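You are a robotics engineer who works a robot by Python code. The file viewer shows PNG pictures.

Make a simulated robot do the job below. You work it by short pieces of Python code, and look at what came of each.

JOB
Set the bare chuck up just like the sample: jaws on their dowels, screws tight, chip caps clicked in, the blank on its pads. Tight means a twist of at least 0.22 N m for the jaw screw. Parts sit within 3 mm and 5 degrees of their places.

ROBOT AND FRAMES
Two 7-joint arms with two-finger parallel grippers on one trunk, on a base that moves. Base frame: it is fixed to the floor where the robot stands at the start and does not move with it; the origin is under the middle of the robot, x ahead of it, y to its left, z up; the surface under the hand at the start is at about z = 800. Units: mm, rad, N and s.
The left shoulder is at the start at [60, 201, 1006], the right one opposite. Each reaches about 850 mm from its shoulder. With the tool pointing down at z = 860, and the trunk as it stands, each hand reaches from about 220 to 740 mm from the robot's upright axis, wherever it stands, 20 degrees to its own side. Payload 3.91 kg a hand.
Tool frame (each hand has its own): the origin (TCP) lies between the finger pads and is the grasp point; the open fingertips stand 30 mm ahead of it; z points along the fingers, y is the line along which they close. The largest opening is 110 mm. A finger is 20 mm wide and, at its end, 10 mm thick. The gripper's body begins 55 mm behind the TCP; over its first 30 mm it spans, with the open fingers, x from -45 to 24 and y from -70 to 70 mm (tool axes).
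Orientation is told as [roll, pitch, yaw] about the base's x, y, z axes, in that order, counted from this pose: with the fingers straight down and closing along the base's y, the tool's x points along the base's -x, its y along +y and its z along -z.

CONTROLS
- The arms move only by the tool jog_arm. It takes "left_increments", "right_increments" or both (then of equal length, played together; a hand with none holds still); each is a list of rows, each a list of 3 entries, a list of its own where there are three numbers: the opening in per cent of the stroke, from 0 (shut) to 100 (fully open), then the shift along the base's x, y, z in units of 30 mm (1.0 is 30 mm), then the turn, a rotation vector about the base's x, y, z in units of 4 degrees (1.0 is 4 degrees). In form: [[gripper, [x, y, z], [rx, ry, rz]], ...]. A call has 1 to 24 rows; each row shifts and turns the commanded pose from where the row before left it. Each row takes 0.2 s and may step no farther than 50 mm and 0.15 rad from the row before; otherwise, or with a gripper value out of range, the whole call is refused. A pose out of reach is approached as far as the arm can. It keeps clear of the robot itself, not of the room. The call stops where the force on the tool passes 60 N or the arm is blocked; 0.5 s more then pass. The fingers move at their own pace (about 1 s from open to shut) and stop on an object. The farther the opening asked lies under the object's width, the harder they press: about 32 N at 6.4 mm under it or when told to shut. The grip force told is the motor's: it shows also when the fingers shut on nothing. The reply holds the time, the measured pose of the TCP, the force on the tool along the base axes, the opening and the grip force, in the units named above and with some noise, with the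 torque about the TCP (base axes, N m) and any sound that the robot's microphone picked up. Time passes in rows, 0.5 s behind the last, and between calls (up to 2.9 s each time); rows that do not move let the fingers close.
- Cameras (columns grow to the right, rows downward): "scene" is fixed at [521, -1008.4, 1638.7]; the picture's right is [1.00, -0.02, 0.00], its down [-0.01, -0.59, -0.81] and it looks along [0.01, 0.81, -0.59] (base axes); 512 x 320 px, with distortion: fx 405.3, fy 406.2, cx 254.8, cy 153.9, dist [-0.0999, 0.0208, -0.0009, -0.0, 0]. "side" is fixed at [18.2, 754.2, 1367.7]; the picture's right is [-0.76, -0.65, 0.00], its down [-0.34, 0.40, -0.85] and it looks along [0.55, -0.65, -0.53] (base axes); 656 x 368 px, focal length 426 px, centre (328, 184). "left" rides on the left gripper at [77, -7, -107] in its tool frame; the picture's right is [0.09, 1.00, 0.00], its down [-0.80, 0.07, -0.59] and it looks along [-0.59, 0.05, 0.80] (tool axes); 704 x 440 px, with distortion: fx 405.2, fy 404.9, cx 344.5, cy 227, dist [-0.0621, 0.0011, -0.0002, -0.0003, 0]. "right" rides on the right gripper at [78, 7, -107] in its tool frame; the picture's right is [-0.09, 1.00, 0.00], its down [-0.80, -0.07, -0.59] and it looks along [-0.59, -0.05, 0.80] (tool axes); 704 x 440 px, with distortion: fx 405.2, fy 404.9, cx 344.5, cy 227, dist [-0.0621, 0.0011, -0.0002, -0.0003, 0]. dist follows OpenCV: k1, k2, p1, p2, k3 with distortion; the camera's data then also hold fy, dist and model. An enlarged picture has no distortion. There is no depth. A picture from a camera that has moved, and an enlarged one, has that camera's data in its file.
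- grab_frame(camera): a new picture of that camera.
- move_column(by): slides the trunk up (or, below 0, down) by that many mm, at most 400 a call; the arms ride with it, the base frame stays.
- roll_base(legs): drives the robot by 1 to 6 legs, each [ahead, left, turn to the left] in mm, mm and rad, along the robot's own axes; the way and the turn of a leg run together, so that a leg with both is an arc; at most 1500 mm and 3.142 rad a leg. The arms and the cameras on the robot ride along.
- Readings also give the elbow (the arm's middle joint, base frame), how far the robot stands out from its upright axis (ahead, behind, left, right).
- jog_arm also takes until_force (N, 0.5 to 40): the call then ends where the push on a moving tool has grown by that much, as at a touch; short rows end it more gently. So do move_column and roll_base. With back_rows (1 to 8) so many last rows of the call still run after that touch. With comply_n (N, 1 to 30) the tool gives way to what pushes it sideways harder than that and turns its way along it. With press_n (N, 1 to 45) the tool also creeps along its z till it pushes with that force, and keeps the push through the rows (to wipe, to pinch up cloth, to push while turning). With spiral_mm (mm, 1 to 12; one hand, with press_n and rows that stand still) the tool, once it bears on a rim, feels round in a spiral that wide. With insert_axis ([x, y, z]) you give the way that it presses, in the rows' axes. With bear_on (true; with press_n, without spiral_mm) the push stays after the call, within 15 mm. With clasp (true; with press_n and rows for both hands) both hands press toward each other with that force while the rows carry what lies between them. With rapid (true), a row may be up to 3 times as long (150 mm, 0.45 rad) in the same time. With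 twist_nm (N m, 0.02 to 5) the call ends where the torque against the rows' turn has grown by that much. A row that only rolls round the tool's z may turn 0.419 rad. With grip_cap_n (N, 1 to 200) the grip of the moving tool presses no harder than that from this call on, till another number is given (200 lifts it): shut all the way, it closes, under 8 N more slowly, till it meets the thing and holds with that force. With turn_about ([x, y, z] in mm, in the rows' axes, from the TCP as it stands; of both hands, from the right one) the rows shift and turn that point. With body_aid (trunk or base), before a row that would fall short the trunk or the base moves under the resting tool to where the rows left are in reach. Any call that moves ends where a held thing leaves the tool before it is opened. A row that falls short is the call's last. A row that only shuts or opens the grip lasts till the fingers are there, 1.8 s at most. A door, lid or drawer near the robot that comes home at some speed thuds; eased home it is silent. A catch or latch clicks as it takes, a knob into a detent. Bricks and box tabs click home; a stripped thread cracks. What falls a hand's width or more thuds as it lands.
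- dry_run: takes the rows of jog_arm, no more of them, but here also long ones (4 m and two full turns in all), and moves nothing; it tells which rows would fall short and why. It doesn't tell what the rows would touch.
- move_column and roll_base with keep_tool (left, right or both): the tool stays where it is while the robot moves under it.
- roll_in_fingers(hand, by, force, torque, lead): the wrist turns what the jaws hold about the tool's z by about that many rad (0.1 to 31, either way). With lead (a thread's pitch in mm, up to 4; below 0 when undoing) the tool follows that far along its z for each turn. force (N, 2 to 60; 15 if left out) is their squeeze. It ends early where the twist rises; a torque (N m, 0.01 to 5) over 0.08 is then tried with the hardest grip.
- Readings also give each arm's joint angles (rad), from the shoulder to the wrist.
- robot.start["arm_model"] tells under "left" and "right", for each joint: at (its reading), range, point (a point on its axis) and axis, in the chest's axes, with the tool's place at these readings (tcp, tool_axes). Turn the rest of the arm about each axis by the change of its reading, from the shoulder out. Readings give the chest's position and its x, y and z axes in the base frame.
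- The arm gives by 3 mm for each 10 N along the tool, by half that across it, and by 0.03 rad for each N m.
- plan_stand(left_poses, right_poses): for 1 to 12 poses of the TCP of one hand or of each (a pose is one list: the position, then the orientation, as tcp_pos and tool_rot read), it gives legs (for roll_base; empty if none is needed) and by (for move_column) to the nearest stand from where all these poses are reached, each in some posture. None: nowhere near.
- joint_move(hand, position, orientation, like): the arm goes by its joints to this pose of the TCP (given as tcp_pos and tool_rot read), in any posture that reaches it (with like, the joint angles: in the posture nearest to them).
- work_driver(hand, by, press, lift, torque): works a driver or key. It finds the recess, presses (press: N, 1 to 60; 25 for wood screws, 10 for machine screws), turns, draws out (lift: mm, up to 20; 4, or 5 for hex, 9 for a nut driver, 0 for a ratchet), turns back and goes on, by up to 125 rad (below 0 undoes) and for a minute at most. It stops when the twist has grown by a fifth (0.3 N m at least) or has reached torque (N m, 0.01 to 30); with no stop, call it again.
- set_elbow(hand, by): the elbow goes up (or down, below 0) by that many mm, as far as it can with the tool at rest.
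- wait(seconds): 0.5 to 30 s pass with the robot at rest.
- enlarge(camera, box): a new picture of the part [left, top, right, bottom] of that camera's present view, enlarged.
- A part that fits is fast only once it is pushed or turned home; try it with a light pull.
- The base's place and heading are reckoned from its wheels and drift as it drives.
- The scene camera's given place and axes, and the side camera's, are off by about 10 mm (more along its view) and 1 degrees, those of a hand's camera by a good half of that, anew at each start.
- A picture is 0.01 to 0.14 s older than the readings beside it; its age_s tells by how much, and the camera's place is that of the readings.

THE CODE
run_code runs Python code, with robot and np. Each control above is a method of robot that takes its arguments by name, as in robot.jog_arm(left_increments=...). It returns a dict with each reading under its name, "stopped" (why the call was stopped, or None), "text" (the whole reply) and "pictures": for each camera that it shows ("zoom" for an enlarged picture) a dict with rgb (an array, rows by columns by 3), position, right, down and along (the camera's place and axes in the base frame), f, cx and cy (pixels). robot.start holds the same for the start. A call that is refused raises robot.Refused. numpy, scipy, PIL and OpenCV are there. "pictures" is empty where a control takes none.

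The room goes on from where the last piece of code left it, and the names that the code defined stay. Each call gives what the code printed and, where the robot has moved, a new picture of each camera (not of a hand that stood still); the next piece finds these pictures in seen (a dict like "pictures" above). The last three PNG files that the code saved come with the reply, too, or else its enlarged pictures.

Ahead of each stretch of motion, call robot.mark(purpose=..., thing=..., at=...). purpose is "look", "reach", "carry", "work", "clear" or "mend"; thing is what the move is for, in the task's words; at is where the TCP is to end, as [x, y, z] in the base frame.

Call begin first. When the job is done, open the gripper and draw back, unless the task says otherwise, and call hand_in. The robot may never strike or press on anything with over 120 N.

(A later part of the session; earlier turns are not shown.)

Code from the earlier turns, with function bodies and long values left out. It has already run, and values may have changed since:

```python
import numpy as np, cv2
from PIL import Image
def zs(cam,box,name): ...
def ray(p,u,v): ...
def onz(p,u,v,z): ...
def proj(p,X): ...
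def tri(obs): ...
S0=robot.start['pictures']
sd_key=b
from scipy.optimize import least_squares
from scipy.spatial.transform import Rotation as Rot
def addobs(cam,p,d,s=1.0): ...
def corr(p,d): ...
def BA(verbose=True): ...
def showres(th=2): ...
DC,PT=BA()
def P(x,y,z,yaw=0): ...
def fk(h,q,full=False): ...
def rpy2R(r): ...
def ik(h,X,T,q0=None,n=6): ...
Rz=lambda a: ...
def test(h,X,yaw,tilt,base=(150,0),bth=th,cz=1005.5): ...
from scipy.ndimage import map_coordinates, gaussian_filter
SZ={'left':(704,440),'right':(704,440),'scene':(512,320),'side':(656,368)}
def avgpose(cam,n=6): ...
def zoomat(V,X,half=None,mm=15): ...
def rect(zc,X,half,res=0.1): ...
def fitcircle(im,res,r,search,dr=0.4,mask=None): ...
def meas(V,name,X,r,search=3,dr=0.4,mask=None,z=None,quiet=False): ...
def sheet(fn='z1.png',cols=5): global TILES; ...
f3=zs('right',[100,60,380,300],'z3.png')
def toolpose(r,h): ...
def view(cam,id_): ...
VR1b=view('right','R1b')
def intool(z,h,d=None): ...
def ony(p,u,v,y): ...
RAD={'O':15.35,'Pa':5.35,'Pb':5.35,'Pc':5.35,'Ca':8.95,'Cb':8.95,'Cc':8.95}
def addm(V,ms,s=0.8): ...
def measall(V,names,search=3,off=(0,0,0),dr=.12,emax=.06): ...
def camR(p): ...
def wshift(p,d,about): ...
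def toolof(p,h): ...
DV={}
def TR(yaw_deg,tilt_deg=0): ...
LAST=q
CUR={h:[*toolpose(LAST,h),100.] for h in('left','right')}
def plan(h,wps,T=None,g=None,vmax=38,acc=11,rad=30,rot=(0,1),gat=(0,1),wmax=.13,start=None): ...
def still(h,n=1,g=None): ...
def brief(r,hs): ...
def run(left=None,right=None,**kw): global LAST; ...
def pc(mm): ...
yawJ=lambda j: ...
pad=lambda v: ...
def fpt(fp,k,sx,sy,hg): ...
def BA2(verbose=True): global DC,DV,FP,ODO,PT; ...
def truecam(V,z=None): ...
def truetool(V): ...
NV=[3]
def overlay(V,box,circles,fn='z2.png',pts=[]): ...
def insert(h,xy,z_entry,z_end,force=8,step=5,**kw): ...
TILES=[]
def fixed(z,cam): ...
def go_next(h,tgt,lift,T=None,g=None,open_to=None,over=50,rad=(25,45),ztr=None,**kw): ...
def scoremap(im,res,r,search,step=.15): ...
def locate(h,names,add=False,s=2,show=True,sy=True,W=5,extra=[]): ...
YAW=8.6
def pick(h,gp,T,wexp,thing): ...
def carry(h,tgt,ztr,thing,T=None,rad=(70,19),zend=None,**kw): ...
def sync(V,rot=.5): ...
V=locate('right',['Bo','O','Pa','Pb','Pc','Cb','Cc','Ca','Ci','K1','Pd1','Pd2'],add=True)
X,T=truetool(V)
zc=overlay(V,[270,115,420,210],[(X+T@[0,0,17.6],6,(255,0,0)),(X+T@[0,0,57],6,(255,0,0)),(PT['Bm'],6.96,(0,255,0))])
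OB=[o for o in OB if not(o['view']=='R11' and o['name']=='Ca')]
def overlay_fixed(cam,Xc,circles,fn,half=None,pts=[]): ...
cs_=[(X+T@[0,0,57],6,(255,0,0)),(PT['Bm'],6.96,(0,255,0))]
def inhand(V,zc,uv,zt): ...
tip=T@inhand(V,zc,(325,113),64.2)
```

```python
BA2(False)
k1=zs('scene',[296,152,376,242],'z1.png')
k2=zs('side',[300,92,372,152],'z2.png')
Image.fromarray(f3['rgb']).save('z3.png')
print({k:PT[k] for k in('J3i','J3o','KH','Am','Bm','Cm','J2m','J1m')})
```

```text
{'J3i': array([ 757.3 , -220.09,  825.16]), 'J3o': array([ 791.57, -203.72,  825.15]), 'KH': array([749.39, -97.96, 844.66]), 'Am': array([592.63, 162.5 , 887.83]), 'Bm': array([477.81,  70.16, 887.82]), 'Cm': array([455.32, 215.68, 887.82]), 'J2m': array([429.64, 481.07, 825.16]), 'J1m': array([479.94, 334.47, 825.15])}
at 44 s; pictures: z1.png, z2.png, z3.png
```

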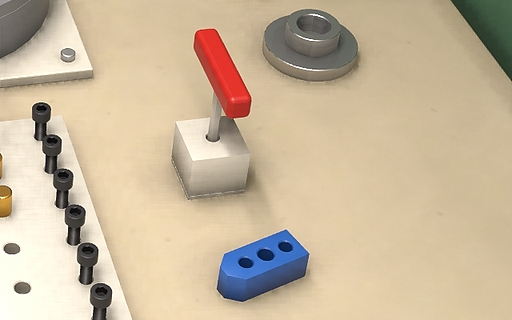

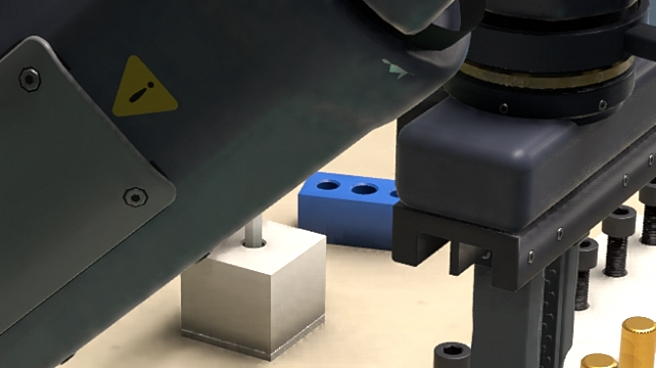

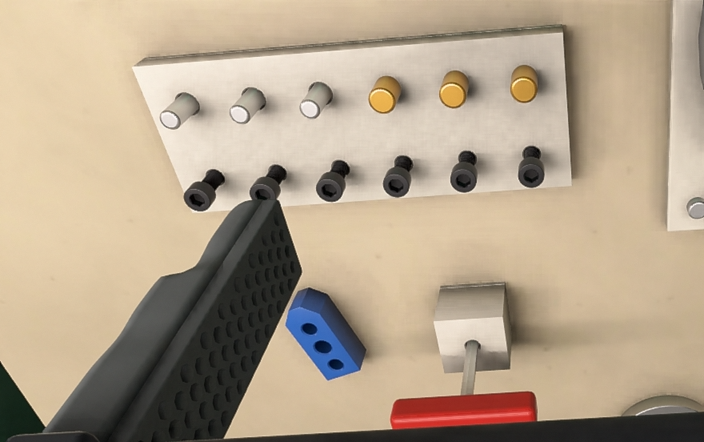

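```python
A_,B_=fixed(sd_key,'side'),fixed(k1,'scene')
print('+y top',tri([(A_,143,110),(B_,205,29)]),'-y top',tri([(A_,236,53),(B_,238,98)]))
f3c=dict(f3); f3c.update({k:VR1b[k] for k in('position','right','down','along')}); f3c=truecam(VR1b,f3c)
for z in(905,910,915,920,925): print(z,onz(f3c,392,400,z),onz(f3c,535,391,z),'|',onz(B_,205,29,z),onz(B_,238,98,z),onz(B_,238,117,z),'|',onz(A_,143,110,z),onz(A_,144,143,z))
print(tri([(f3c,472,345),(B_,213,138),(fixed(k2,'side'),254,243)]))
```

```text
+y top (array([741.73, -50.86, 924.25]), [0.2, 0.2]) -y top (array([ 754.14, -140.97,  925.38]), [0.6, 0.6])
905 [ 749.16 -145.64  905.  ] [734.4  -51.69 905.  ] | [747.37 -25.79 905.  ] [ 760.07 -117.4   905.  ] [ 756.12 -140.63  905.  ] | [773.19 -85.61 905.  ] [743.41 -53.   905.  ]
910 [ 744.28 -144.6   910.  ] [729.73 -51.99 910.  ] | [745.87 -32.35 910.  ] [ 758.47 -123.34  910.  ] [ 754.55 -146.4   910.  ] | [765.1  -76.62 910.  ] [735.64 -44.36 910.  ]
915 [ 739.39 -143.55  915.  ] [725.05 -52.29 915.  ] | [744.36 -38.91 915.  ] [ 756.88 -129.27  915.  ] [ 752.99 -152.18  915.  ] | [757.01 -67.63 915.  ] [727.87 -35.72 915.  ]
920 [ 734.5 -142.5  920. ] [720.37 -52.59 920.  ] | [742.86 -45.47 920.  ] [ 755.29 -135.21  920.  ] [ 751.42 -157.96  920.  ] | [748.92 -58.64 920.  ] [720.1  -27.08 920.  ]
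925 [ 729.61 -141.45  925.  ] [715.7  -52.89 925.  ] | [741.35 -52.03 925.  ] [ 753.7  -141.15  925.  ] [ 749.85 -163.74  925.  ] | [740.83 -49.66 925.  ] [712.33 -18.45 925.  ]
(array([749.26, -97.22, 844.21]), [0.5, 0.3, 0.1])
at 44 s; pictures: none, as the robot has not moved
```

```python
pt=intool(S0['right'],'right')
for uv in [(66,304),(600,275),(17,385),(654,353),(33,328),(646,305),(0,415),(700,395)]:
    o,d=ray(pt,*uv); print(uv,'z=-55',o+d*(-55-o[2])/d[2],'x=24',o+d*(24-o[0])/d[0],'x=20',o+d*(20-o[0])/d[0])
zc=fixed(k2,'side'); X,T=toolpose(LAST,'right')
for uv in [(393,255),(514,292),(520,230),(397,130),(535,160)]:
    o,d=ray(zc,*uv); o=T.T@(o-X); d=T.T@d; print(uv,o+d*(-55-o[2])/d[2],o+d*(-70-o[2])/d[2],o+d*(-100-o[2])/d[2])
```

```text
(66, 304) z=-55 [ 22.62 -55.51 -55.  ] x=24 [ 24.   -54.01 -56.36] x=20 [ 20.   -58.35 -52.42]
(600, 275) z=-55 [ 22.39  55.16 -55.  ] x=24 [ 24.    53.85 -56.58] x=20 [ 20.    57.1  -52.65]
(17, 385) z=-55 [ -7.24 -85.91 -55.  ] x=24 [ 24.   -52.76 -75.35] x=20 [ 20.   -57.01 -72.75]
(654, 353) z=-55 [ -6.19  78.16 -55.  ] x=24 [ 24.    53.71 -74.91] x=20 [ 20.    56.95 -72.27]
(33, 328) z=-55 [ 15.34 -67.63 -55.  ] x=24 [ 24.   -57.69 -62.59] x=20 [ 20.   -62.28 -59.08]
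(646, 305) z=-55 [ 12.14  68.81 -55.  ] x=24 [ 24.    58.26 -64.91] x=20 [ 20.    61.82 -61.56]
(0, 415) z=-55 [ -22.83 -101.6   -55.  ] x=24 [ 24.   -52.29 -80.93] x=20 [ 20.   -56.5  -78.71]
(700, 395) z=-55 [-29.21 101.82 -55.  ] x=24 [ 24.    56.3  -82.75] x=20 [ 20.    59.72 -80.66]
(393, 255) [-26.07  51.5  -55.  ] [-10.82  79.29 -70.  ] [  19.68  134.87 -100.  ]
(514, 292) [ 20.59  54.99 -55.  ] [ 33.96  82.64 -70.  ] [  60.71  137.94 -100.  ]
(520, 230) [  0.67  11.84 -55.  ] [ 14.84  41.23 -70.  ] [  43.19  100.01 -100.  ]
(397, 130) [-76.91 -41.47 -55.  ] [-59.61  -9.94 -70.  ] [ -25.01   53.13 -100.  ]
(535, 160) [-21.74 -43.63 -55.  ] [ -6.67 -12.01 -70.  ] [  23.49   51.24 -100.  ]
at 44 s; pictures: none, as the robot has not moved
```

```python
PT['J3m']=(PT['J3i']+PT['J3o'])/2
for j in '123': RAD['J%sm'%j]=6.4; RAD['J%si'%j]=RAD['J%so'%j]=5.5
VL=locate('left',['J2i','J2m','J2o'],show=False)
CUR['right'][0][2]=941.5
gL=np.r_[PT['J2m'][:2],843]
rowsR=go_next('right',np.r_[PT['J3m'][:2],885],42,T=TR(yawJ('J3')+180),open_to=28,g=pc(46),over=92,rad=(22,55),rot=(.12,.9),gat=(.3,1))+still('right',1,pc(46))
rl=plan('left',[gL+[0,0,25],gL],TR(yawJ('J2')-180),vmax=14,acc=7,rad=8,rot=(0,.5))
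rowsL=still('left',len(rowsR)-len(rl))+rl
print(len(rowsR),robot.dry_run(left_increments=rowsL,right_increments=rowsR)['text'])
robot.mark(purpose='reach',thing='jaws (one for each hand)',at=gL.round().tolist())
r=run(left=rowsL,right=rowsR)
VL=locate('left',['J2i','J2m','J2o'],sy=False); print(truetool(VL)[0],PT['J2m'])
```

```text
L12 dv [-0.13  0.35  0.12] [ 0.   -0.    0.04] res,q {'J2i': (0.6, 2.7), 'J2m': (0.3, 3.7), 'J2o': (0.3, 4.4)}
sync left [ 0.03  1.06 -0.49] [-5.1  -5.05 -0.45]
19 every row is in reach
left [429.1, 479.7, 842.1] [0.0, -0.004, -1.131] F [0.2, 0.5, -0.8] M [0.01, 0.01, -0.04] w 49.5 0.0 | cmd [429.64 481.07 843.  ]
right [773.0, -212.7, 884.6] [-0.001, 0.007, 0.448] F [0.2, 0.2, -0.4] M [-0.03, 0.01, 0.04] w 46.1 0.1 | cmd [ 774.43 -211.9   885.  ]
   time_s: 49.1 ; left joints allow a turn about the tool's z of: [1.571, -5.76] ; right joints allow a turn about the tool's z of: [3.84, -2.967] | stopped: None | chest z 1005.7
L13 dv [ 0.09  0.29 -0.56] [ 0.03  0.01 -0.01] res,q {'J2i': (0.4, 3.0), 'J2m': (0.4, 3.7), 'J2o': (0.5, 4.6)}
[428.47 479.95 843.98] [429.64 481.07 825.16]
at 49 s; pictures: scene, right, left, side, z1.png
```

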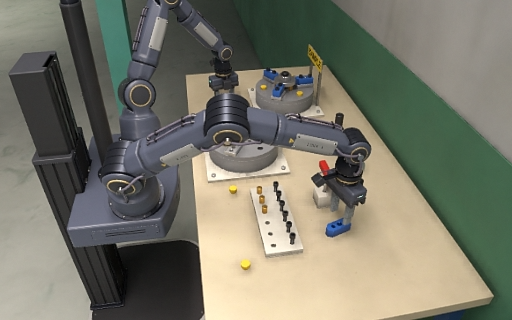

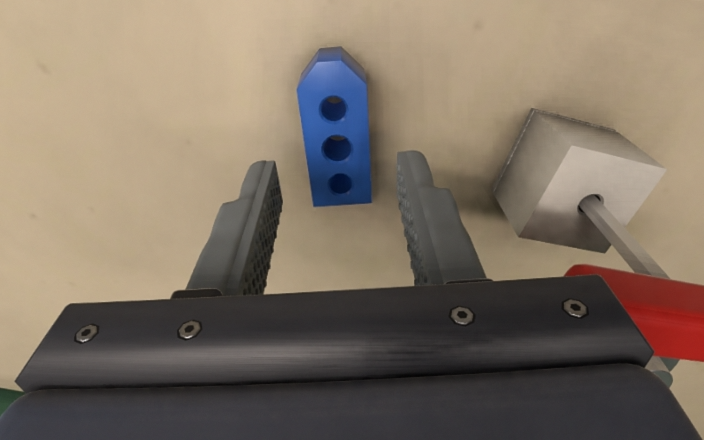

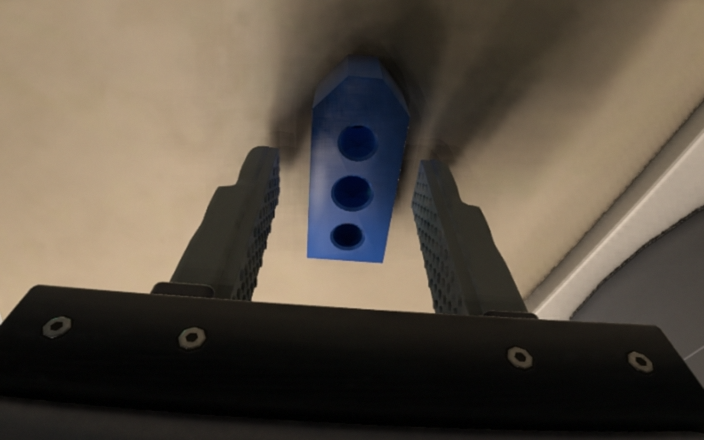

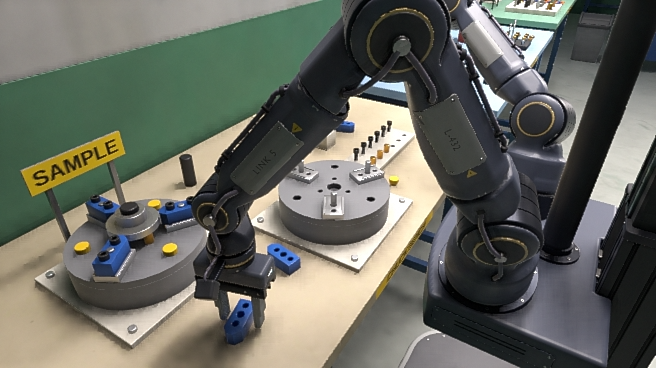

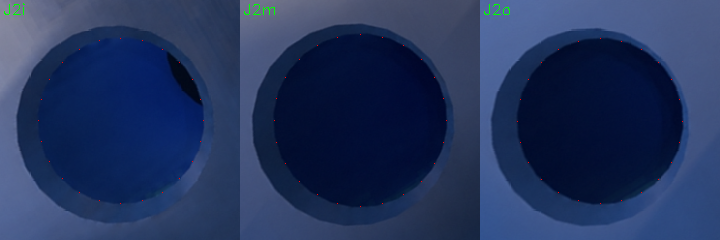

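```python
sync(VL)
robot.mark(purpose='reach',thing='first jaw',at=gL.round().tolist())
r=run(left=still('left',1,0)); assert 20<r['left_gripper_width']<32
X=CUR['left'][0]; tg=np.r_[PT['Bm'][:2],972]
rows=plan('left',[np.r_[X[:2],1000],np.r_[tg[:2],998],tg],TR(yawJ('B')-180),rad=[100,24],rot=(.1,.9))+still('left',1)
print(len(rows),robot.dry_run(left_increments=rows)['text'])
robot.mark(purpose='carry',thing='first jaw',at=np.r_[tg[:2],931].round().tolist())
r=run(left=rows)
```

```text
sync left [-1.17 -1.12  0.98] [-4.27 -3.63 -2.58]
left [429.1, 479.8, 842.6] [-0.001, -0.002, -1.133] F [0.24, 0.32, 1.05] M [-0.07, -0.03, 0.02] w 29.8 32.0 | cmd [428.47 479.95 843.98]
   time_s: 50.1 ; left joints allow a turn about the tool's z of: [1.571, -5.76] | stopped: None | chest z 1005.8
19 every row is in reach
left [476.4, 67.2, 968.8] [-0.002, 0.001, -1.942] F [0.0, -0.1, -0.9] M [-0.01, 0.0, 0.01] w 29.8 32.4 | cmd [477.81  70.16 972.  ]
   time_s: 54.6 ; left joints allow a turn about the tool's z of: [2.443, -5.411] | stopped: None | chest z 1006.0
at 55 s; pictures: scene, left, side
```

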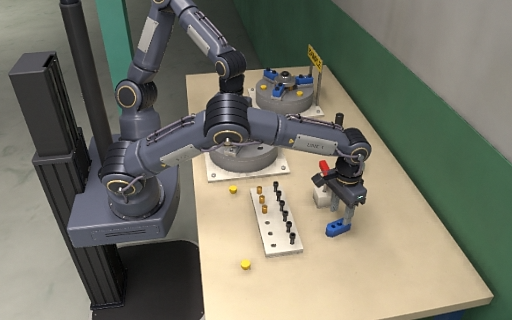

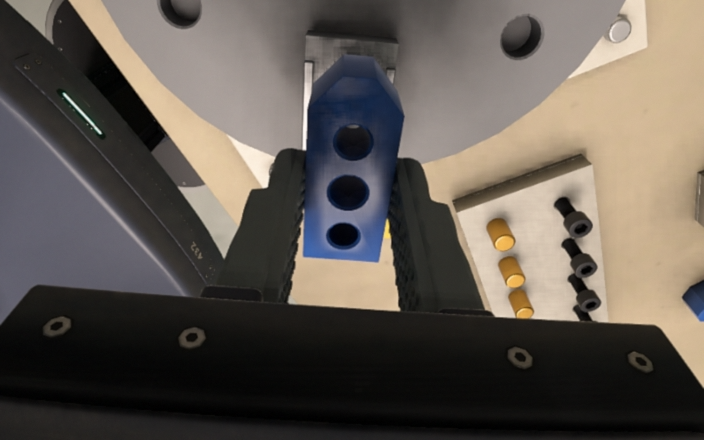

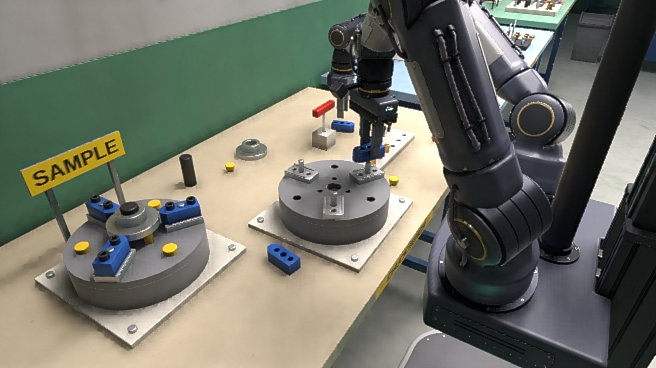

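```python
VL=locate('left',['Ca','Cb','Pd1','Pd2','S1','S2'],add=True,sy=False)
BA2(); sync(VL)
def held(V,items,search=2.5):
    # items: name, place in tool frame, radius ; returns places in the tool frame
    X,T=truetool(V); Xn,Tn=toolof(V,V['cam']); out={}
    for n,p,r_ in items:
        m=meas(V,n,Xn+Tn@np.array(p,float),r_,search=search,dr=.15,quiet=True)
        zc=corr(m['z'],DC[V['cam']]); o,d=ray(zc,*m['uv']); o=Tn.T@(o-Xn); d=Tn.T@d
        out[n]=o+d*(p[2]-o[2])/d[2]; print(' held',n,out[n],'r %.2f e %.3f'%(m['r'],m['e']))
    return out
H=held(VL,[('i',(19.1,0,18.8),5.5),('m',(0,0,18.8),6.4),('o',(-19.1,0,18.8),5.5)]); sheet('z2.png')
X,T=truetool(VL); hm=(H['i']+H['m']+H['o'])/3; dv=T@(H['i']-H['o'])
print('hole bottom',X+T@(hm+[0,0,25]),PT['Bm'],'yaw',np.degrees(np.arctan2(dv[1],dv[0])),yawJ('B'),np.linalg.norm(dv),np.linalg.norm(PT['Bi']-PT['Bo']))
overlay_fixed('side',PT['Bm']+[0,0,35],[(PT['Bm']+[0,0,29],6,(0,255,0)),(X+T@hm,6.4,(255,0,0))],'z3.png')
```

```text
out Ca
L14 dv [ 1.38 -0.7  -0.98] [ 0.36  0.06 -0.21] res,q {'Cb': (1.4, 4.1), 'Pd1': (0.4, 3.9), 'Pd2': (0.3, 3.4), 'S1': (0.2, 3.1), 'S2': (0.6, 3.1)}
rms 0.39579244745645115 max 2.6001158770434727 odo [-0.93  0.82 -1.04] fp [ 9.84  0.64 29.9   9.99  4.13 29.76]
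scene [  6.44 -11.78  13.96] [-0.17  0.11 -0.16] sd [2.85 3.14 3.25] [0.13 0.12 0.12]
side [ 0.71 -4.38  2.79] [-0.31  0.18 -0.27] sd [1.73 1.45 1.85] [0.08 0.1  0.09]
left [0.17 0.04 6.21] [ 0.1  -0.53 -0.19] sd [0.24 0.35 0.48] [0.12 0.08 0.05]
right [ 0.45  0.6  -6.56] [-0.16  0.84 -0.51] sd [0.22 0.32 0.51] [0.09 0.07 0.05]
L14 [ 0.97 -0.58 -0.38] [ 0.49 -0.06 -0.01]
L1b [ 0.33  0.69 -0.63] [ 0.66 -0.04  0.56]
L2 [ 0.07  0.37 -0.1 ] [ 0.07 -0.02 -0.01]
R11 [-0.9  -0.11  0.84] [-0.03  0.02  0.35]
R1b [0.92 0.41 0.13] [ 1.23 -0.57  0.26]
R2 [ 0.05 -0.3  -0.14] [ 0.31  0.14 -0.58]
R3 [-1.12  0.42 -0.03] [-0.68  0.04  0.91]
R4 [ 0.62 -1.09  0.09] [ 0.51  0.02 -0.43]
R9 [-1.03 -0.01  0.32] [ 0.08  0.31 -0.29]
left0 [0.05 0.87 0.07] [-0.3  -0.34 -0.46]
right0 [-0.22 -0.89 -0.22] [-1.19  0.13 -0.23]
sync left [ 0.16 -3.71 -3.61] [ 2.52  1.13 -0.75]
 held i [19.65 -0.08 18.8 ] r 5.55 e 0.022
 held m [ 0.74 -0.04 18.8 ] r 6.41 e 0.019
 held o [-18.2   -0.02  18.8 ] r 5.49 e 0.005
hole bottom [478.14  67.26 924.6 ] [477.6   70.25 887.89] yaw 68.84645569937634 68.79641205606916 37.85296271313584 37.98251663999314
at 55 s; pictures: z1.png, z2.png, z3.png
```

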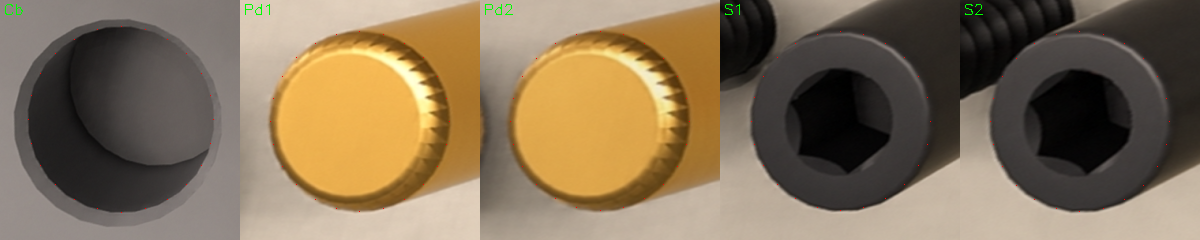

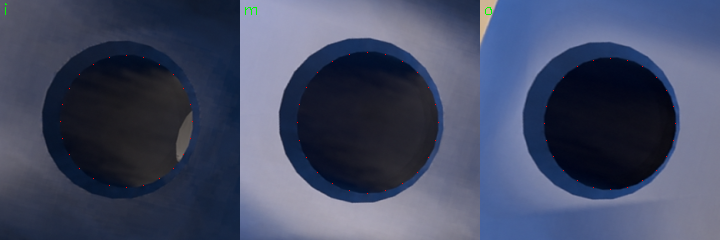

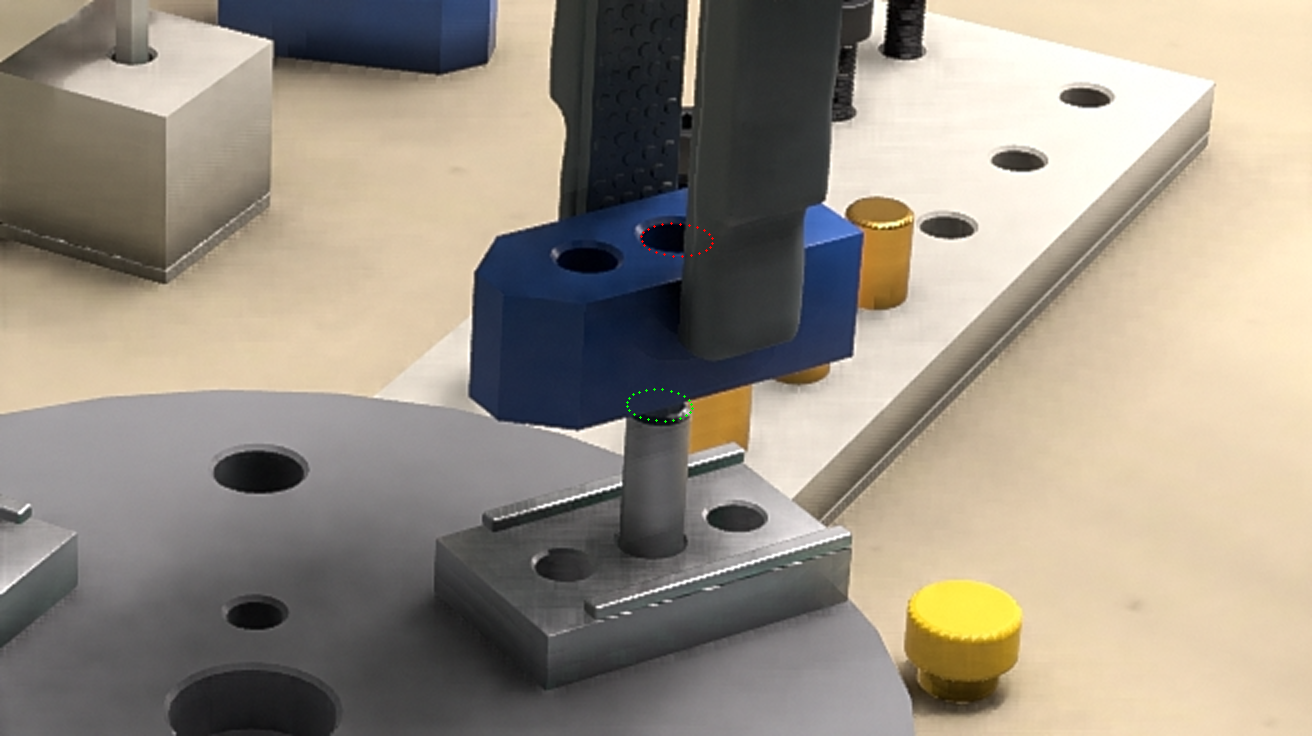

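```python
off=T@(hm+[0,0,25])
robot.mark(purpose='carry',thing='first jaw',at=np.r_[PT['Bm'][:2],932].round().tolist())
r=insert('left',PT['Bm'][:2]-off[:2],964.5,929.5,force=10,step=2.6)
```

```text
left [478.0, 70.8, 930.7] [-0.003, -0.002, -1.939] F [-1.5, -2.2, -0.5] M [-0.11, 0.03, -0.02] w 29.8 32.4 | cmd [477.42  69.44 929.5 ]
   time_s: 57.4 ; left joints allow a turn about the tool's z of: [2.443, -5.411] | stopped: None | chest z 1006.1
at 57 s; pictures: scene, left, side
```

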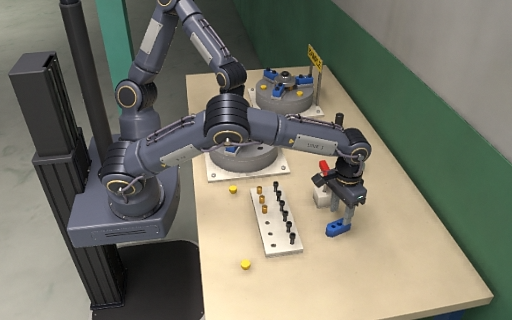

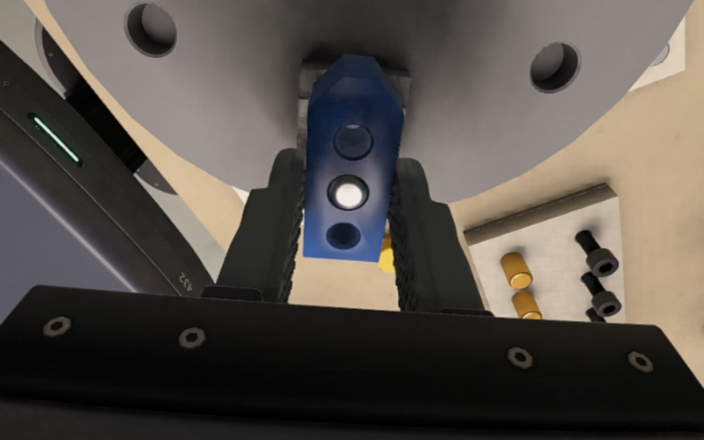

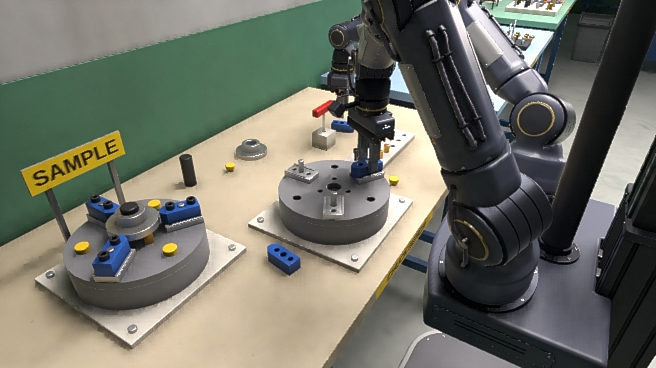

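```python
VL=locate('left',['Ca','Cb','Pd1','S1','S2'],show=False)
X,T=truetool(VL); print(X,X+T@hm)
overlay_fixed('side',PT['Bm']+[0,0,15],[(PT['Bm']+[0,0,29],6,(0,255,0)),(X+T@hm,6.4,(255,0,0))],'z1.png')
zs('left',[280,40,430,270],'z2.png');
```

```text
L15 dv [-0.12  0.09 -0.71] [ 0.56  0.35 -0.36] res,q {'Ca': (0.4, 3.3), 'Cb': (1.6, 4.4), 'Pd1': (0.4, 3.5), 'S1': (0.9, 3.2), 'S2': (1.0, 2.9)}
sync left [0.67 1.16 2.57] [-2.51  1.47  0.14]
[478.1   70.59 932.07] [478.28  71.27 913.26]
at 57 s; pictures: z1.png, z2.png
```

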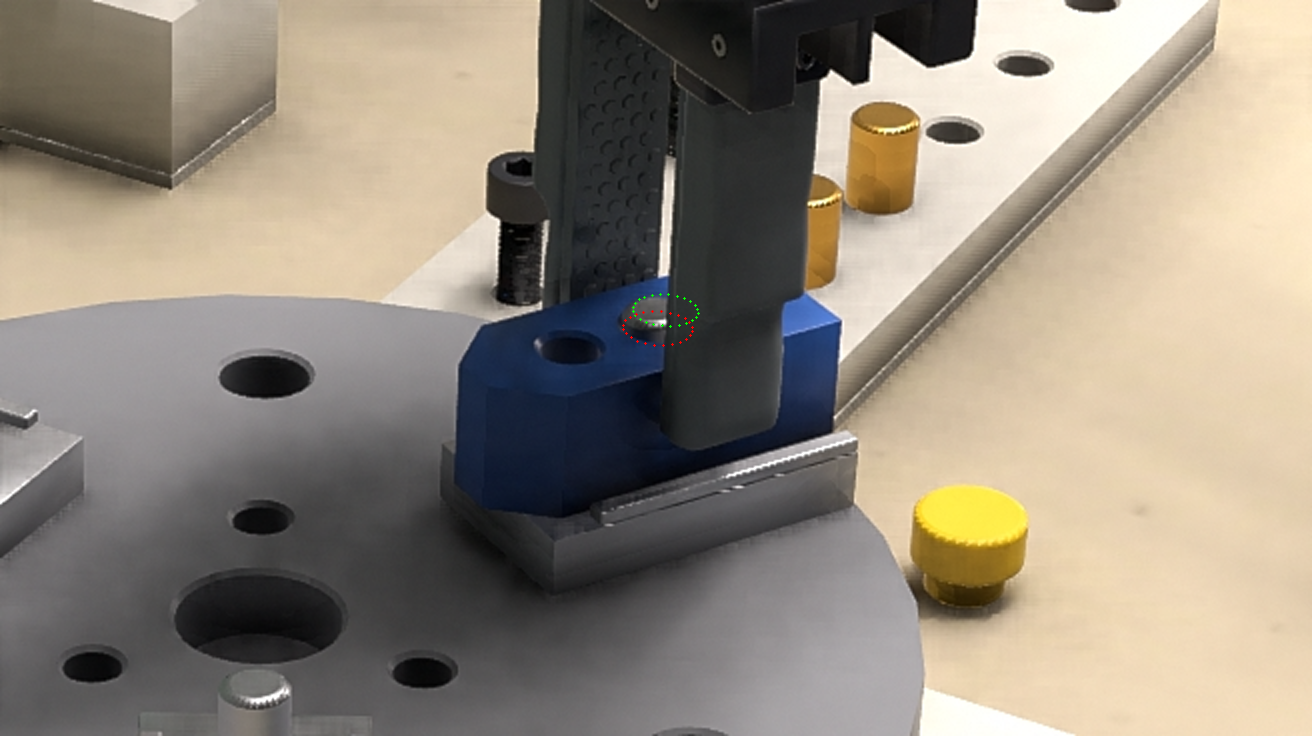

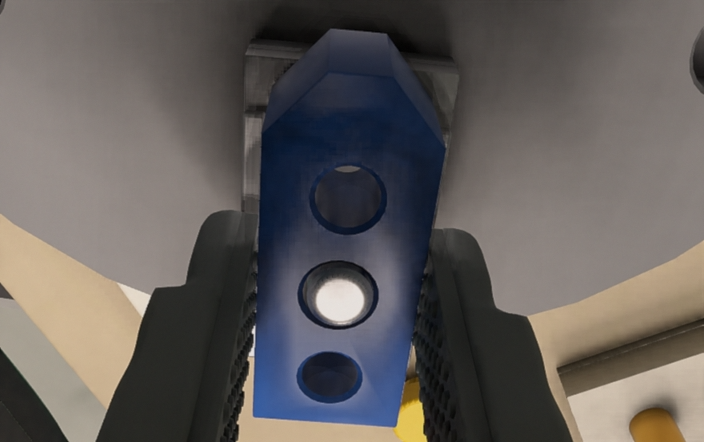

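```python
robot.mark(purpose='reach',thing='second jaw',at=np.r_[PT['J1m'][:2],843].round().tolist())
rows=[[0,[0,0,-1.5/30],[0,0,0]]]; keep=[CUR['left'][0].copy(),CUR['left'][1],0]
CUR['left'][0]=CUR['left'][0]+[0,0,-2.5]
rows+=go_next('left',np.r_[PT['J1m'][:2],875],48,T=TR(yawJ('J1')),open_to=50,over=105,rad=(24,60),rot=(.08,.85))
keep[0][2]-=1; CUR['left']=keep
print(len(rows),robot.dry_run(left_increments=rows)['text'])
r=run(left=rows)
VL=locate('left',['J1i','J1m','J1o','Cc','Co','Ci'])
```

```text
Traceback (most recent call last):
  File "code51", line 7, in <module>
    print(len(rows),robot.dry_run(left_increments=rows)['text'])
                    ~~~~~~~~~~~~~^^^^^^^^^^^^^^^^^^^^^^
Refused: the rows must be a list of 1 to 24 entries
at 57 s; pictures: none, as the robot has not moved
```

```python
def plan(h,wps,T=None,g=None,vmax=40,acc=12,rad=30,rot=(0,1),gat=(0,1),wmax=.146,start=None):
    X0,T0,g0=CUR[h] if start is None else start
    P_=[np.array(X0,float)]+[np.array(w,float) for w in wps]; pts=[P_[0]]
    for i in range(1,len(P_)-1):
        a_,b_,c_=P_[i-1:i+2]; la,lc=np.linalg.norm(b_-a_),np.linalg.norm(c_-b_)
        r_=rad[i-1] if np.ndim(rad) else rad
        ra=min(r_,la*(.95 if i==1 else .5)); rc_=min(r_,lc*(.95 if i==len(P_)-2 else .5))
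        p0=b_+(a_-b_)/la*ra; p2=b_+(c_-b_)/lc*rc_
        for t in np.linspace(0,1,12): pts.append((1-t)**2*p0+2*t*(1-t)*b_+t*t*p2)
    pts.append(P_[-1]); pts=np.array(pts); s=np.r_[0,np.cumsum(np.linalg.norm(np.diff(pts,axis=0),axis=1))]; L=s[-1]
    T=T0 if T is None else T
    rv=Rot.from_matrix(T@T0.T).as_rotvec() if not isinstance(T,tuple) else np.array(T[0],float)
    ang=np.linalg.norm(rv)
    for n in range(1,200):
        k=np.arange(n); v=np.minimum(np.minimum(k+.6,n-1-k+.45)*acc,vmax)
        if v.sum()<L: continue
        f=np.r_[0,np.cumsum(v)/v.sum()]
        w=((f[:-1]>=rot[0]-1e-9)&(f[1:]<=rot[1]+1e-9)).astype(float); ii=np.nonzero(w)[0]
        if len(ii)==0: w[0]=1
        elif len(ii)>3: w[ii[0]]=w[ii[-1]]=.55
        w/=w.sum()
        if w.max()*ang<=wmax: break
    Xs=np.stack([np.interp(f*L,s,pts[:,i]) for i in range(3)],1)
    g=g0 if g is None else g
    return [[float(g if f[i+1]>gat[0] else g0),((Xs[i+1]-Xs[i])/30).tolist(),(np.degrees(rv*w[i])/4).tolist()] for i in range(n)]
rows=[[0,[0,0,-1.5/30],[0,0,0]]]; keep=[CUR['left'][0].copy(),CUR['left'][1],0]
CUR['left'][0]=CUR['left'][0]+[0,0,-1.5]
rows+=go_next('left',np.r_[PT['J1m'][:2],875],48,T=TR(yawJ('J1')),open_to=50,over=105,rad=(24,60),rot=(.05,.95))
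CUR['left']=keep
print(len(rows),robot.dry_run(left_increments=rows)['text'])
r=run(left=rows)
VL=locate('left',['J1i','J1m','J1o','Cc','Co','Ci'])
```

```text
22 every row is in reach
left [478.5, 338.0, 874.9] [-0.002, 0.004, -0.035] F [0.2, 0.1, 0.7] M [0.01, -0.02, 0.02] w 50.0 0.0 | cmd [479.71 334.52 875.  ]
   time_s: 63.1 ; left joints allow a turn about the tool's z of: [3.316, -4.363] | stopped: None | chest z 1005.1
  out Cc
  out Co
  out Ci
L16 dv [0.36 0.8  0.48] [ 0.03 -0.04  0.  ] res,q {'J1i': (0.7, 3.8), 'J1m': (0.5, 2.4), 'J1o': (0.1, 3.4)}
sync left [0.02 3.4  0.6 ] [-1.    3.46 -1.35]
at 63 s; pictures: scene, left, side, z1.png
```

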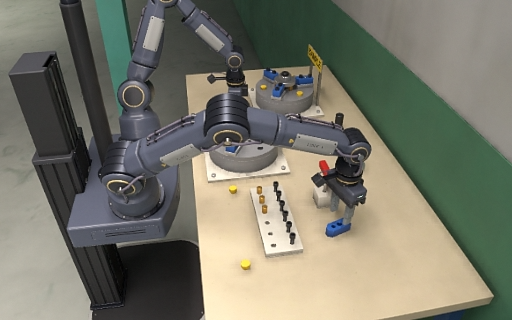

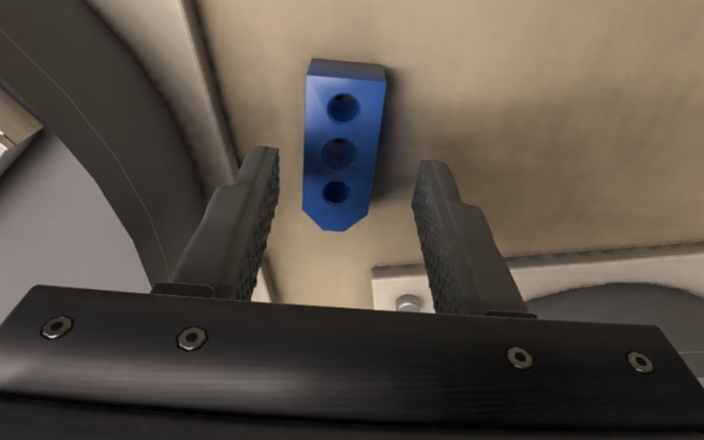

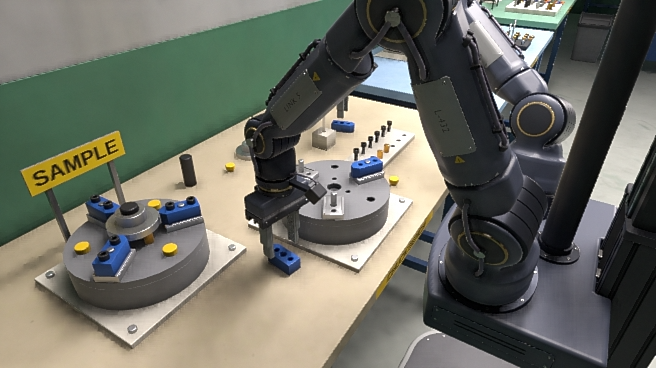

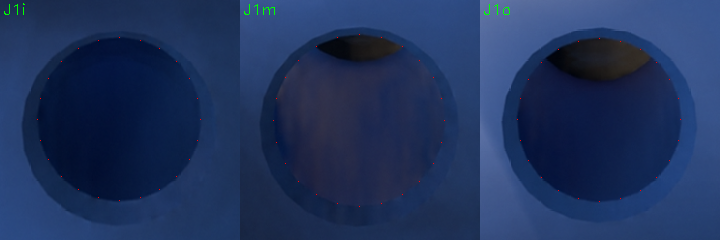

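```python
RAD['KH']=6
VR=locate('right',['J3i','J3o','J3m'],add=True)
print(PT['J3m'],yawJ('J3'))
gL=np.r_[PT['J1m'][:2]+[0,.8],843.5]; gR=np.r_[PT['J3m'][:2],843.5]
def down(h,gp,T):
    X=CUR[h][0]; mid=np.r_[gp[:2],gp[2]+.6*(X[2]-gp[2])]
    return plan(h,[mid,gp],T,vmax=12,acc=6,rad=6,rot=(0,.7))
rl=down('left',gL,TR(yawJ('J1'))); rr=down('right',gR,TR(yawJ('J3')+180))
robot.mark(purpose='reach',thing='second and third jaw',at=gL.round().tolist())
n=max(len(rl),len(rr)); rl=still('left',n-len(rl))+rl; rr=still('right',n-len(rr))+rr
r=run(left=rl+still('left',1,0),right=rr+still('right',1,0))
```

```text
R17 dv [ 0.57 -0.8   0.36] [-0.04 -0.05 -0.1 ] res,q {'J3i': (1.8, 4.0), 'J3o': (0.5, 4.0), 'J3m': (2.6, 4.1)}
sync right [-1.26  0.06 -0.01] [-2.36  5.62  1.22]
[ 774.43 -211.9   825.15] -154.45287564082253
left [478.3, 333.4, 842.5] [0.006, 0.006, -0.035] F [-0.4, 0.2, 0.4] M [0.05, -0.01, 0.02] w 29.8 32.2 | cmd [479.71 335.32 843.5 ]
right [773.5, -212.8, 842.7] [0.003, 0.002, 0.447] F [0.2, 0.1, -0.3] M [-0.05, -0.04, 0.01] w 30.0 32.3 | cmd [ 774.43 -211.9   843.5 ]
   time_s: 66.4 ; left joints allow a turn about the tool's z of: [3.316, -4.363] ; right joints allow a turn about the tool's z of: [3.84, -2.967] | stopped: None | chest z 1005.1
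at 66 s; pictures: scene, right, left, side, z1.png
```

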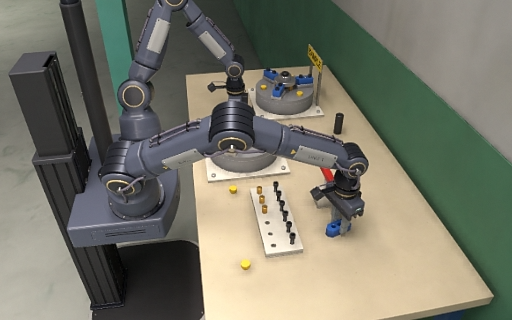

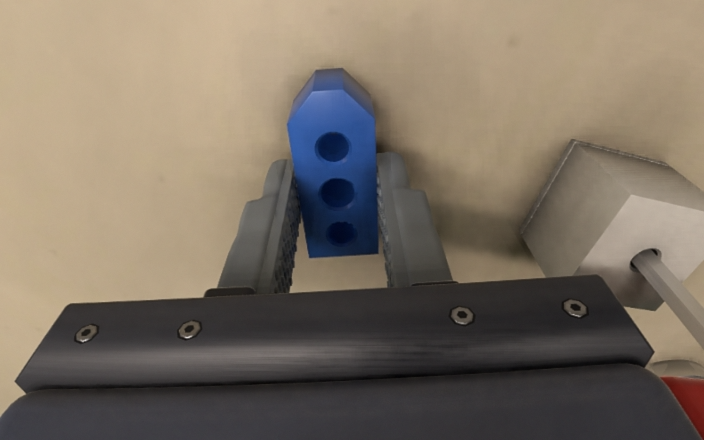

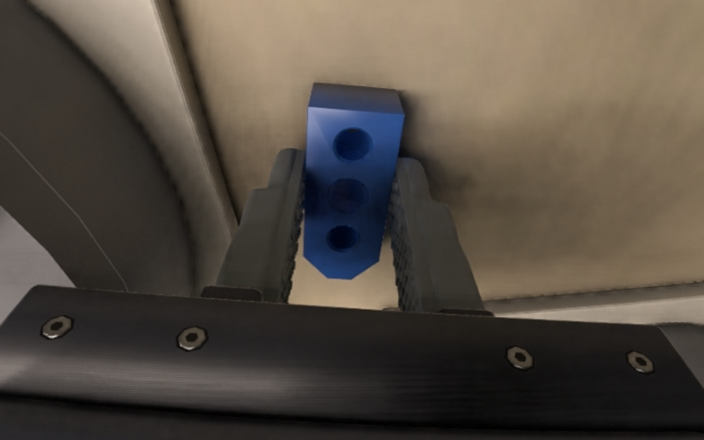

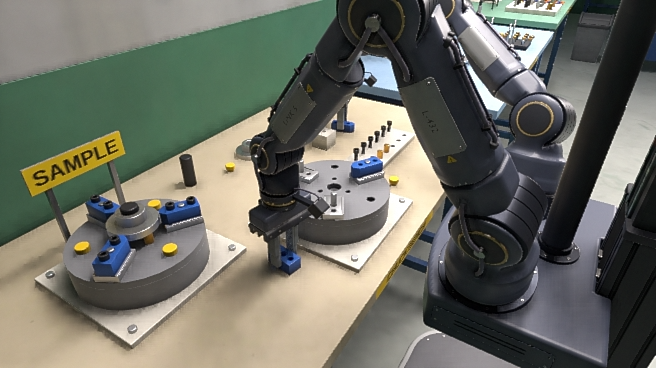

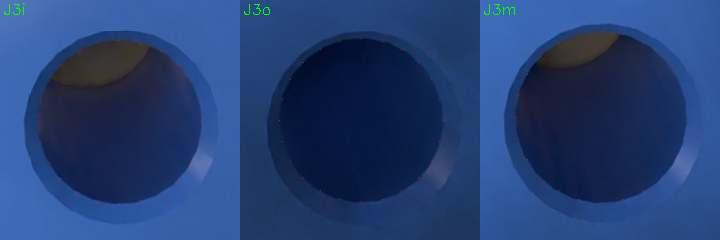

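```python
OB=[o for o in OB if not(o['view']=='R17' and o['name']=='J3m')]
X=CUR['left'][0]; tg=np.r_[PT['Cm'][:2],971]
rows=plan('left',[np.r_[X[:2],1002],np.r_[tg[:2],1002],tg],TR(yawJ('C')),rad=[62,18],rot=(.1,.93))+still('left',1)
robot.mark(purpose='carry',thing='second jaw',at=np.r_[tg[:2],931].round().tolist())
r=run(left=rows)
VL=locate('left',['Ca','Cc','O','Pa','Pc','Ai','Ao','Cb'],add=True)
H=held(VL,[('o',(19.1,0,18.0),5.5),('m',(0,0,18.0),6.4),('i',(-19.1,0,18.0),5.5)]); sheet('z2.png')
X,T=truetool(VL); hm=(H['i']+H['m']+H['o'])/3; dv=T@(H['i']-H['o'])
print('hole bottom',X+T@(hm+[0,0,25]),PT['Cm'],'yaw',np.degrees(np.arctan2(dv[1],dv[0])),yawJ('C'),np.linalg.norm(dv))
```

```text
left [453.5, 214.9, 971.8] [-0.002, -0.001, -0.893] F [0.0, 0.5, -1.3] M [-0.01, -0.01, -0.01] w 29.8 31.8 | cmd [455.11 215.79 971.  ]
   time_s: 69.4 ; left joints allow a turn about the tool's z of: [2.618, -3.665] | stopped: None | chest z 1005.1
  out Cb
  bad O 15.48 0.064 0.89
  bad Ai 6.18 0.032 1.0
L18 dv [ 0.49 -0.17  0.34] [-0.06 -0.48 -0.25] res,q {'Ca': (0.8, 4.6), 'Cc': (0.5, 4.9), 'Pa': (8.4, 1.2), 'Pc': (4.4, 1.2), 'Ao': (4.3, 1.7)}
sync left [-0.82 -0.39  2.27] [-3.89  1.06  0.38]
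 held o [18.7  -0.16 18.  ] r 5.54 e 0.022
 held m [-0.15 -0.06 18.  ] r 6.38 e 0.021
 held i [-19.01  -0.03  18.  ] r 5.47 e 0.023
hole bottom [454.28 215.06 930.28] [455.11 215.79 887.89] yaw -51.028391163776845 -51.23884905768853 37.717322525804505
at 69 s; pictures: scene, left, side, z1.png, z2.png
```

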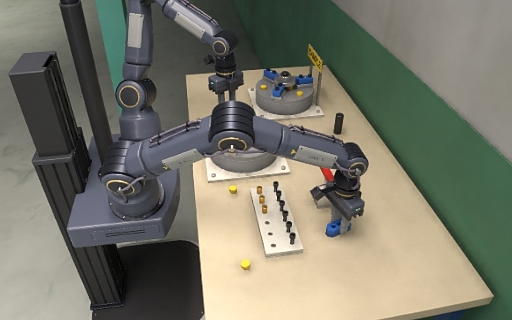

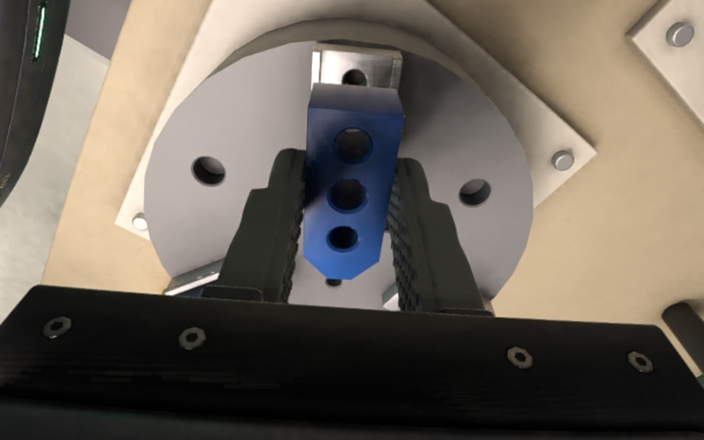

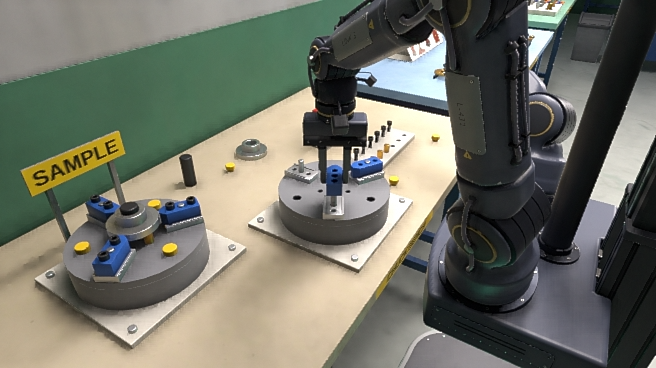

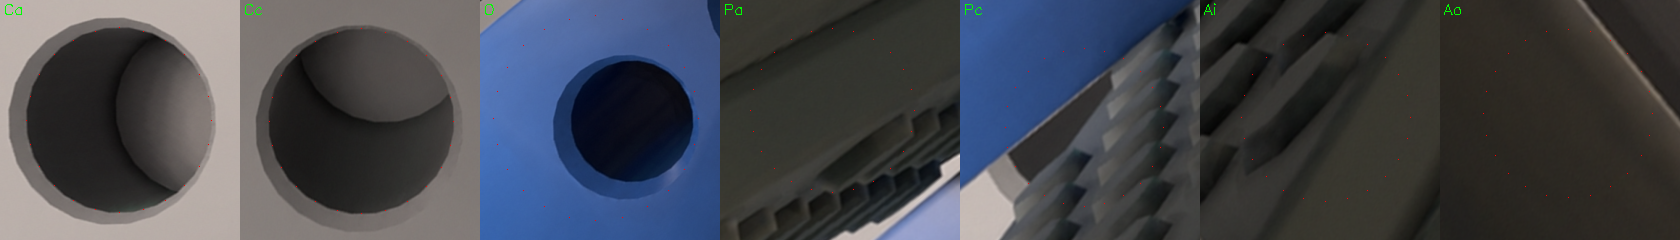

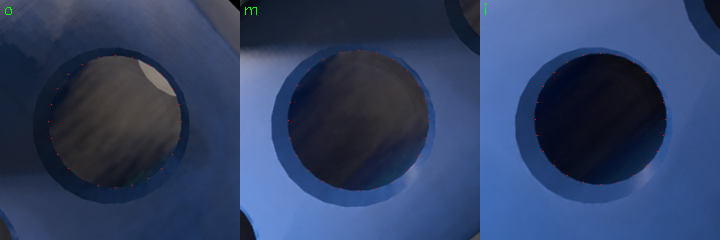

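```python
OB=[o for o in OB if o['view']!='L18']
import inspect
_loc=locate
def locate(h,names,add=False,s=2,show=True,sy=True,W=5,qmin=2.1):
    V=view(h,h[0].upper()+str(NV[0])); NV[0]+=1
    X,T=toolof(V,h); Vc=corr(V,DC[h]); Z={}; SM={}
    for k in names:
        uv=proj(Vc,PT[k])[0]
        if not(8<uv[0]<696 and 8<uv[1]<320): continue
        Z[k]=zoomat(V,PT[k],mm=RAD[k]+W+1); SM[k]=scoremap(rect(corr(Z[k],DC[h]),PT[k],RAD[k]+W+1,.1),.1,RAD[k],W)
    g=np.arange(-3.6,3.61,.15); D=np.stack(np.meshgrid(g,g,g[::2],indexing='ij'),-1).reshape(-1,3); tot=-.01*(D**2).sum(1); offs={}
    for k in Z:
        v=PT[k]-Vc['position']; o=-D[:,:2]+D[:,2:]*v[:2]/v[2]; offs[k]=o
        tot=tot+np.maximum(map_coordinates(SM[k][0],((o+W)/.15).T,order=1,mode='nearest'),1.6)
    b=tot.argmax(); ms=[]; bad=[]
    for k in Z:
        m=meas(V,k,PT[k]+np.r_[offs[k][b],0],RAD[k],search=.6,dr=.1,z=Z[k],quiet=True)
        m['q']=float(map_coordinates(SM[k][0],((m['C']-PT[k])[:2,None]+W)/.15,order=1,mode='nearest')[0])
        if m['e']<.07 and abs(m['r']-RAD[k])<.3 and m['q']>qmin: ms.append(m)
        else: bad.append(k)
    def f(d):
        r=[d/[1,1,1,.001,.001,.001]]
        for m in ms: r.append((proj(corr(wshift(m['z'],d,X),DC[h]),PT[m['name']])[0]-m['uv'])/s)
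        return np.concatenate(r)
    o=least_squares(f,np.r_[D[b],0,0,0],x_scale=[1,1,1,.001,.001,.001],loss='soft_l1',f_scale=1.5); DV[V['id']]=o.x
    print(V['id'],'dv',o.x[:3],o.x[3:]*1000,'res,q',{m['name']:(round(float(np.hypot(*e))*s,1),round(m['q'],1)) for m,e in zip(ms,o.fun[6:].reshape(-1,2))},'bad',bad)
    if add: addm(V,ms,s)
    if show and TILES: sheet('z1.png',cols=7)
    else: TILES.clear()
    if sy: sync(V)
    V['ms']=ms
    return V
def jawhold(V,sgn,z0=18.5):
    H=held(V,[('i',(sgn*19,0,z0),5.5),('m',(0,0,z0),6.4),('o',(-sgn*19,0,z0),5.5)]); TILES.clear()
    c=intool(V,V['cam'])['position']; k=37.97/np.linalg.norm(H['i']-H['o'])
    H={n:c+k*(p-c) for n,p in H.items()}
    return (H['i']+H['m']+H['o'])/3,H['i']-H['o']
VL=locate('left',['Ca','Cc','Co'],add=True,show=False,sy=False)
X,T=truetool(VL); CUR['left'][0]=X
hm,dv=jawhold(VL,-1); off=T@(hm+[0,0,25]); print(hm,X+off,PT['Cm'])
robot.mark(purpose='carry',thing='second jaw',at=np.r_[PT['Cm'][:2],931].round().tolist())
r=insert('left',PT['Cm'][:2]-off[:2],964.5,928.5,force=10,step=3.5)
```

```text
L19 dv [0.41 0.08 0.45] [-0.19 -0.08 -0.32] res,q {'Ca': (1.0, 4.6), 'Cc': (2.1, 4.9), 'Co': (2.3, 2.1)} bad []
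 held i [-19.42  -0.    18.5 ] r 5.50 e 0.021
 held m [-0.46 -0.04 18.5 ] r 6.40 e 0.011
 held o [18.46 -0.13 18.5 ] r 5.56 e 0.022
[-0.65 -0.04 18.79] [454.53 214.95 929.6 ] [455.11 215.79 887.89]
left [454.8, 213.9, 931.3] [0.003, 0.003, -0.89] F [-0.5, 1.4, -0.7] M [0.02, -0.01, 0.02] w 29.8 32.1 | cmd [454.8 213.9 931.3]
   time_s: 72.8 ; left joints allow a turn about the tool's z of: [2.618, -5.061] ; stopped in row 14 (left hand): the force on the tool changed by as much as was asked; the commanded pose now lies on the row's line, as far along as the tool got | stopped: stopped in row 14 (left hand): the force on the tool changed by as much as was asked; the commanded pose now lies on the row's line, as far along as the tool got | chest z 1005.0
at 73 s; pictures: scene, left, side, 360_zoom.png, 361_zoom.png, 362_zoom.png
```

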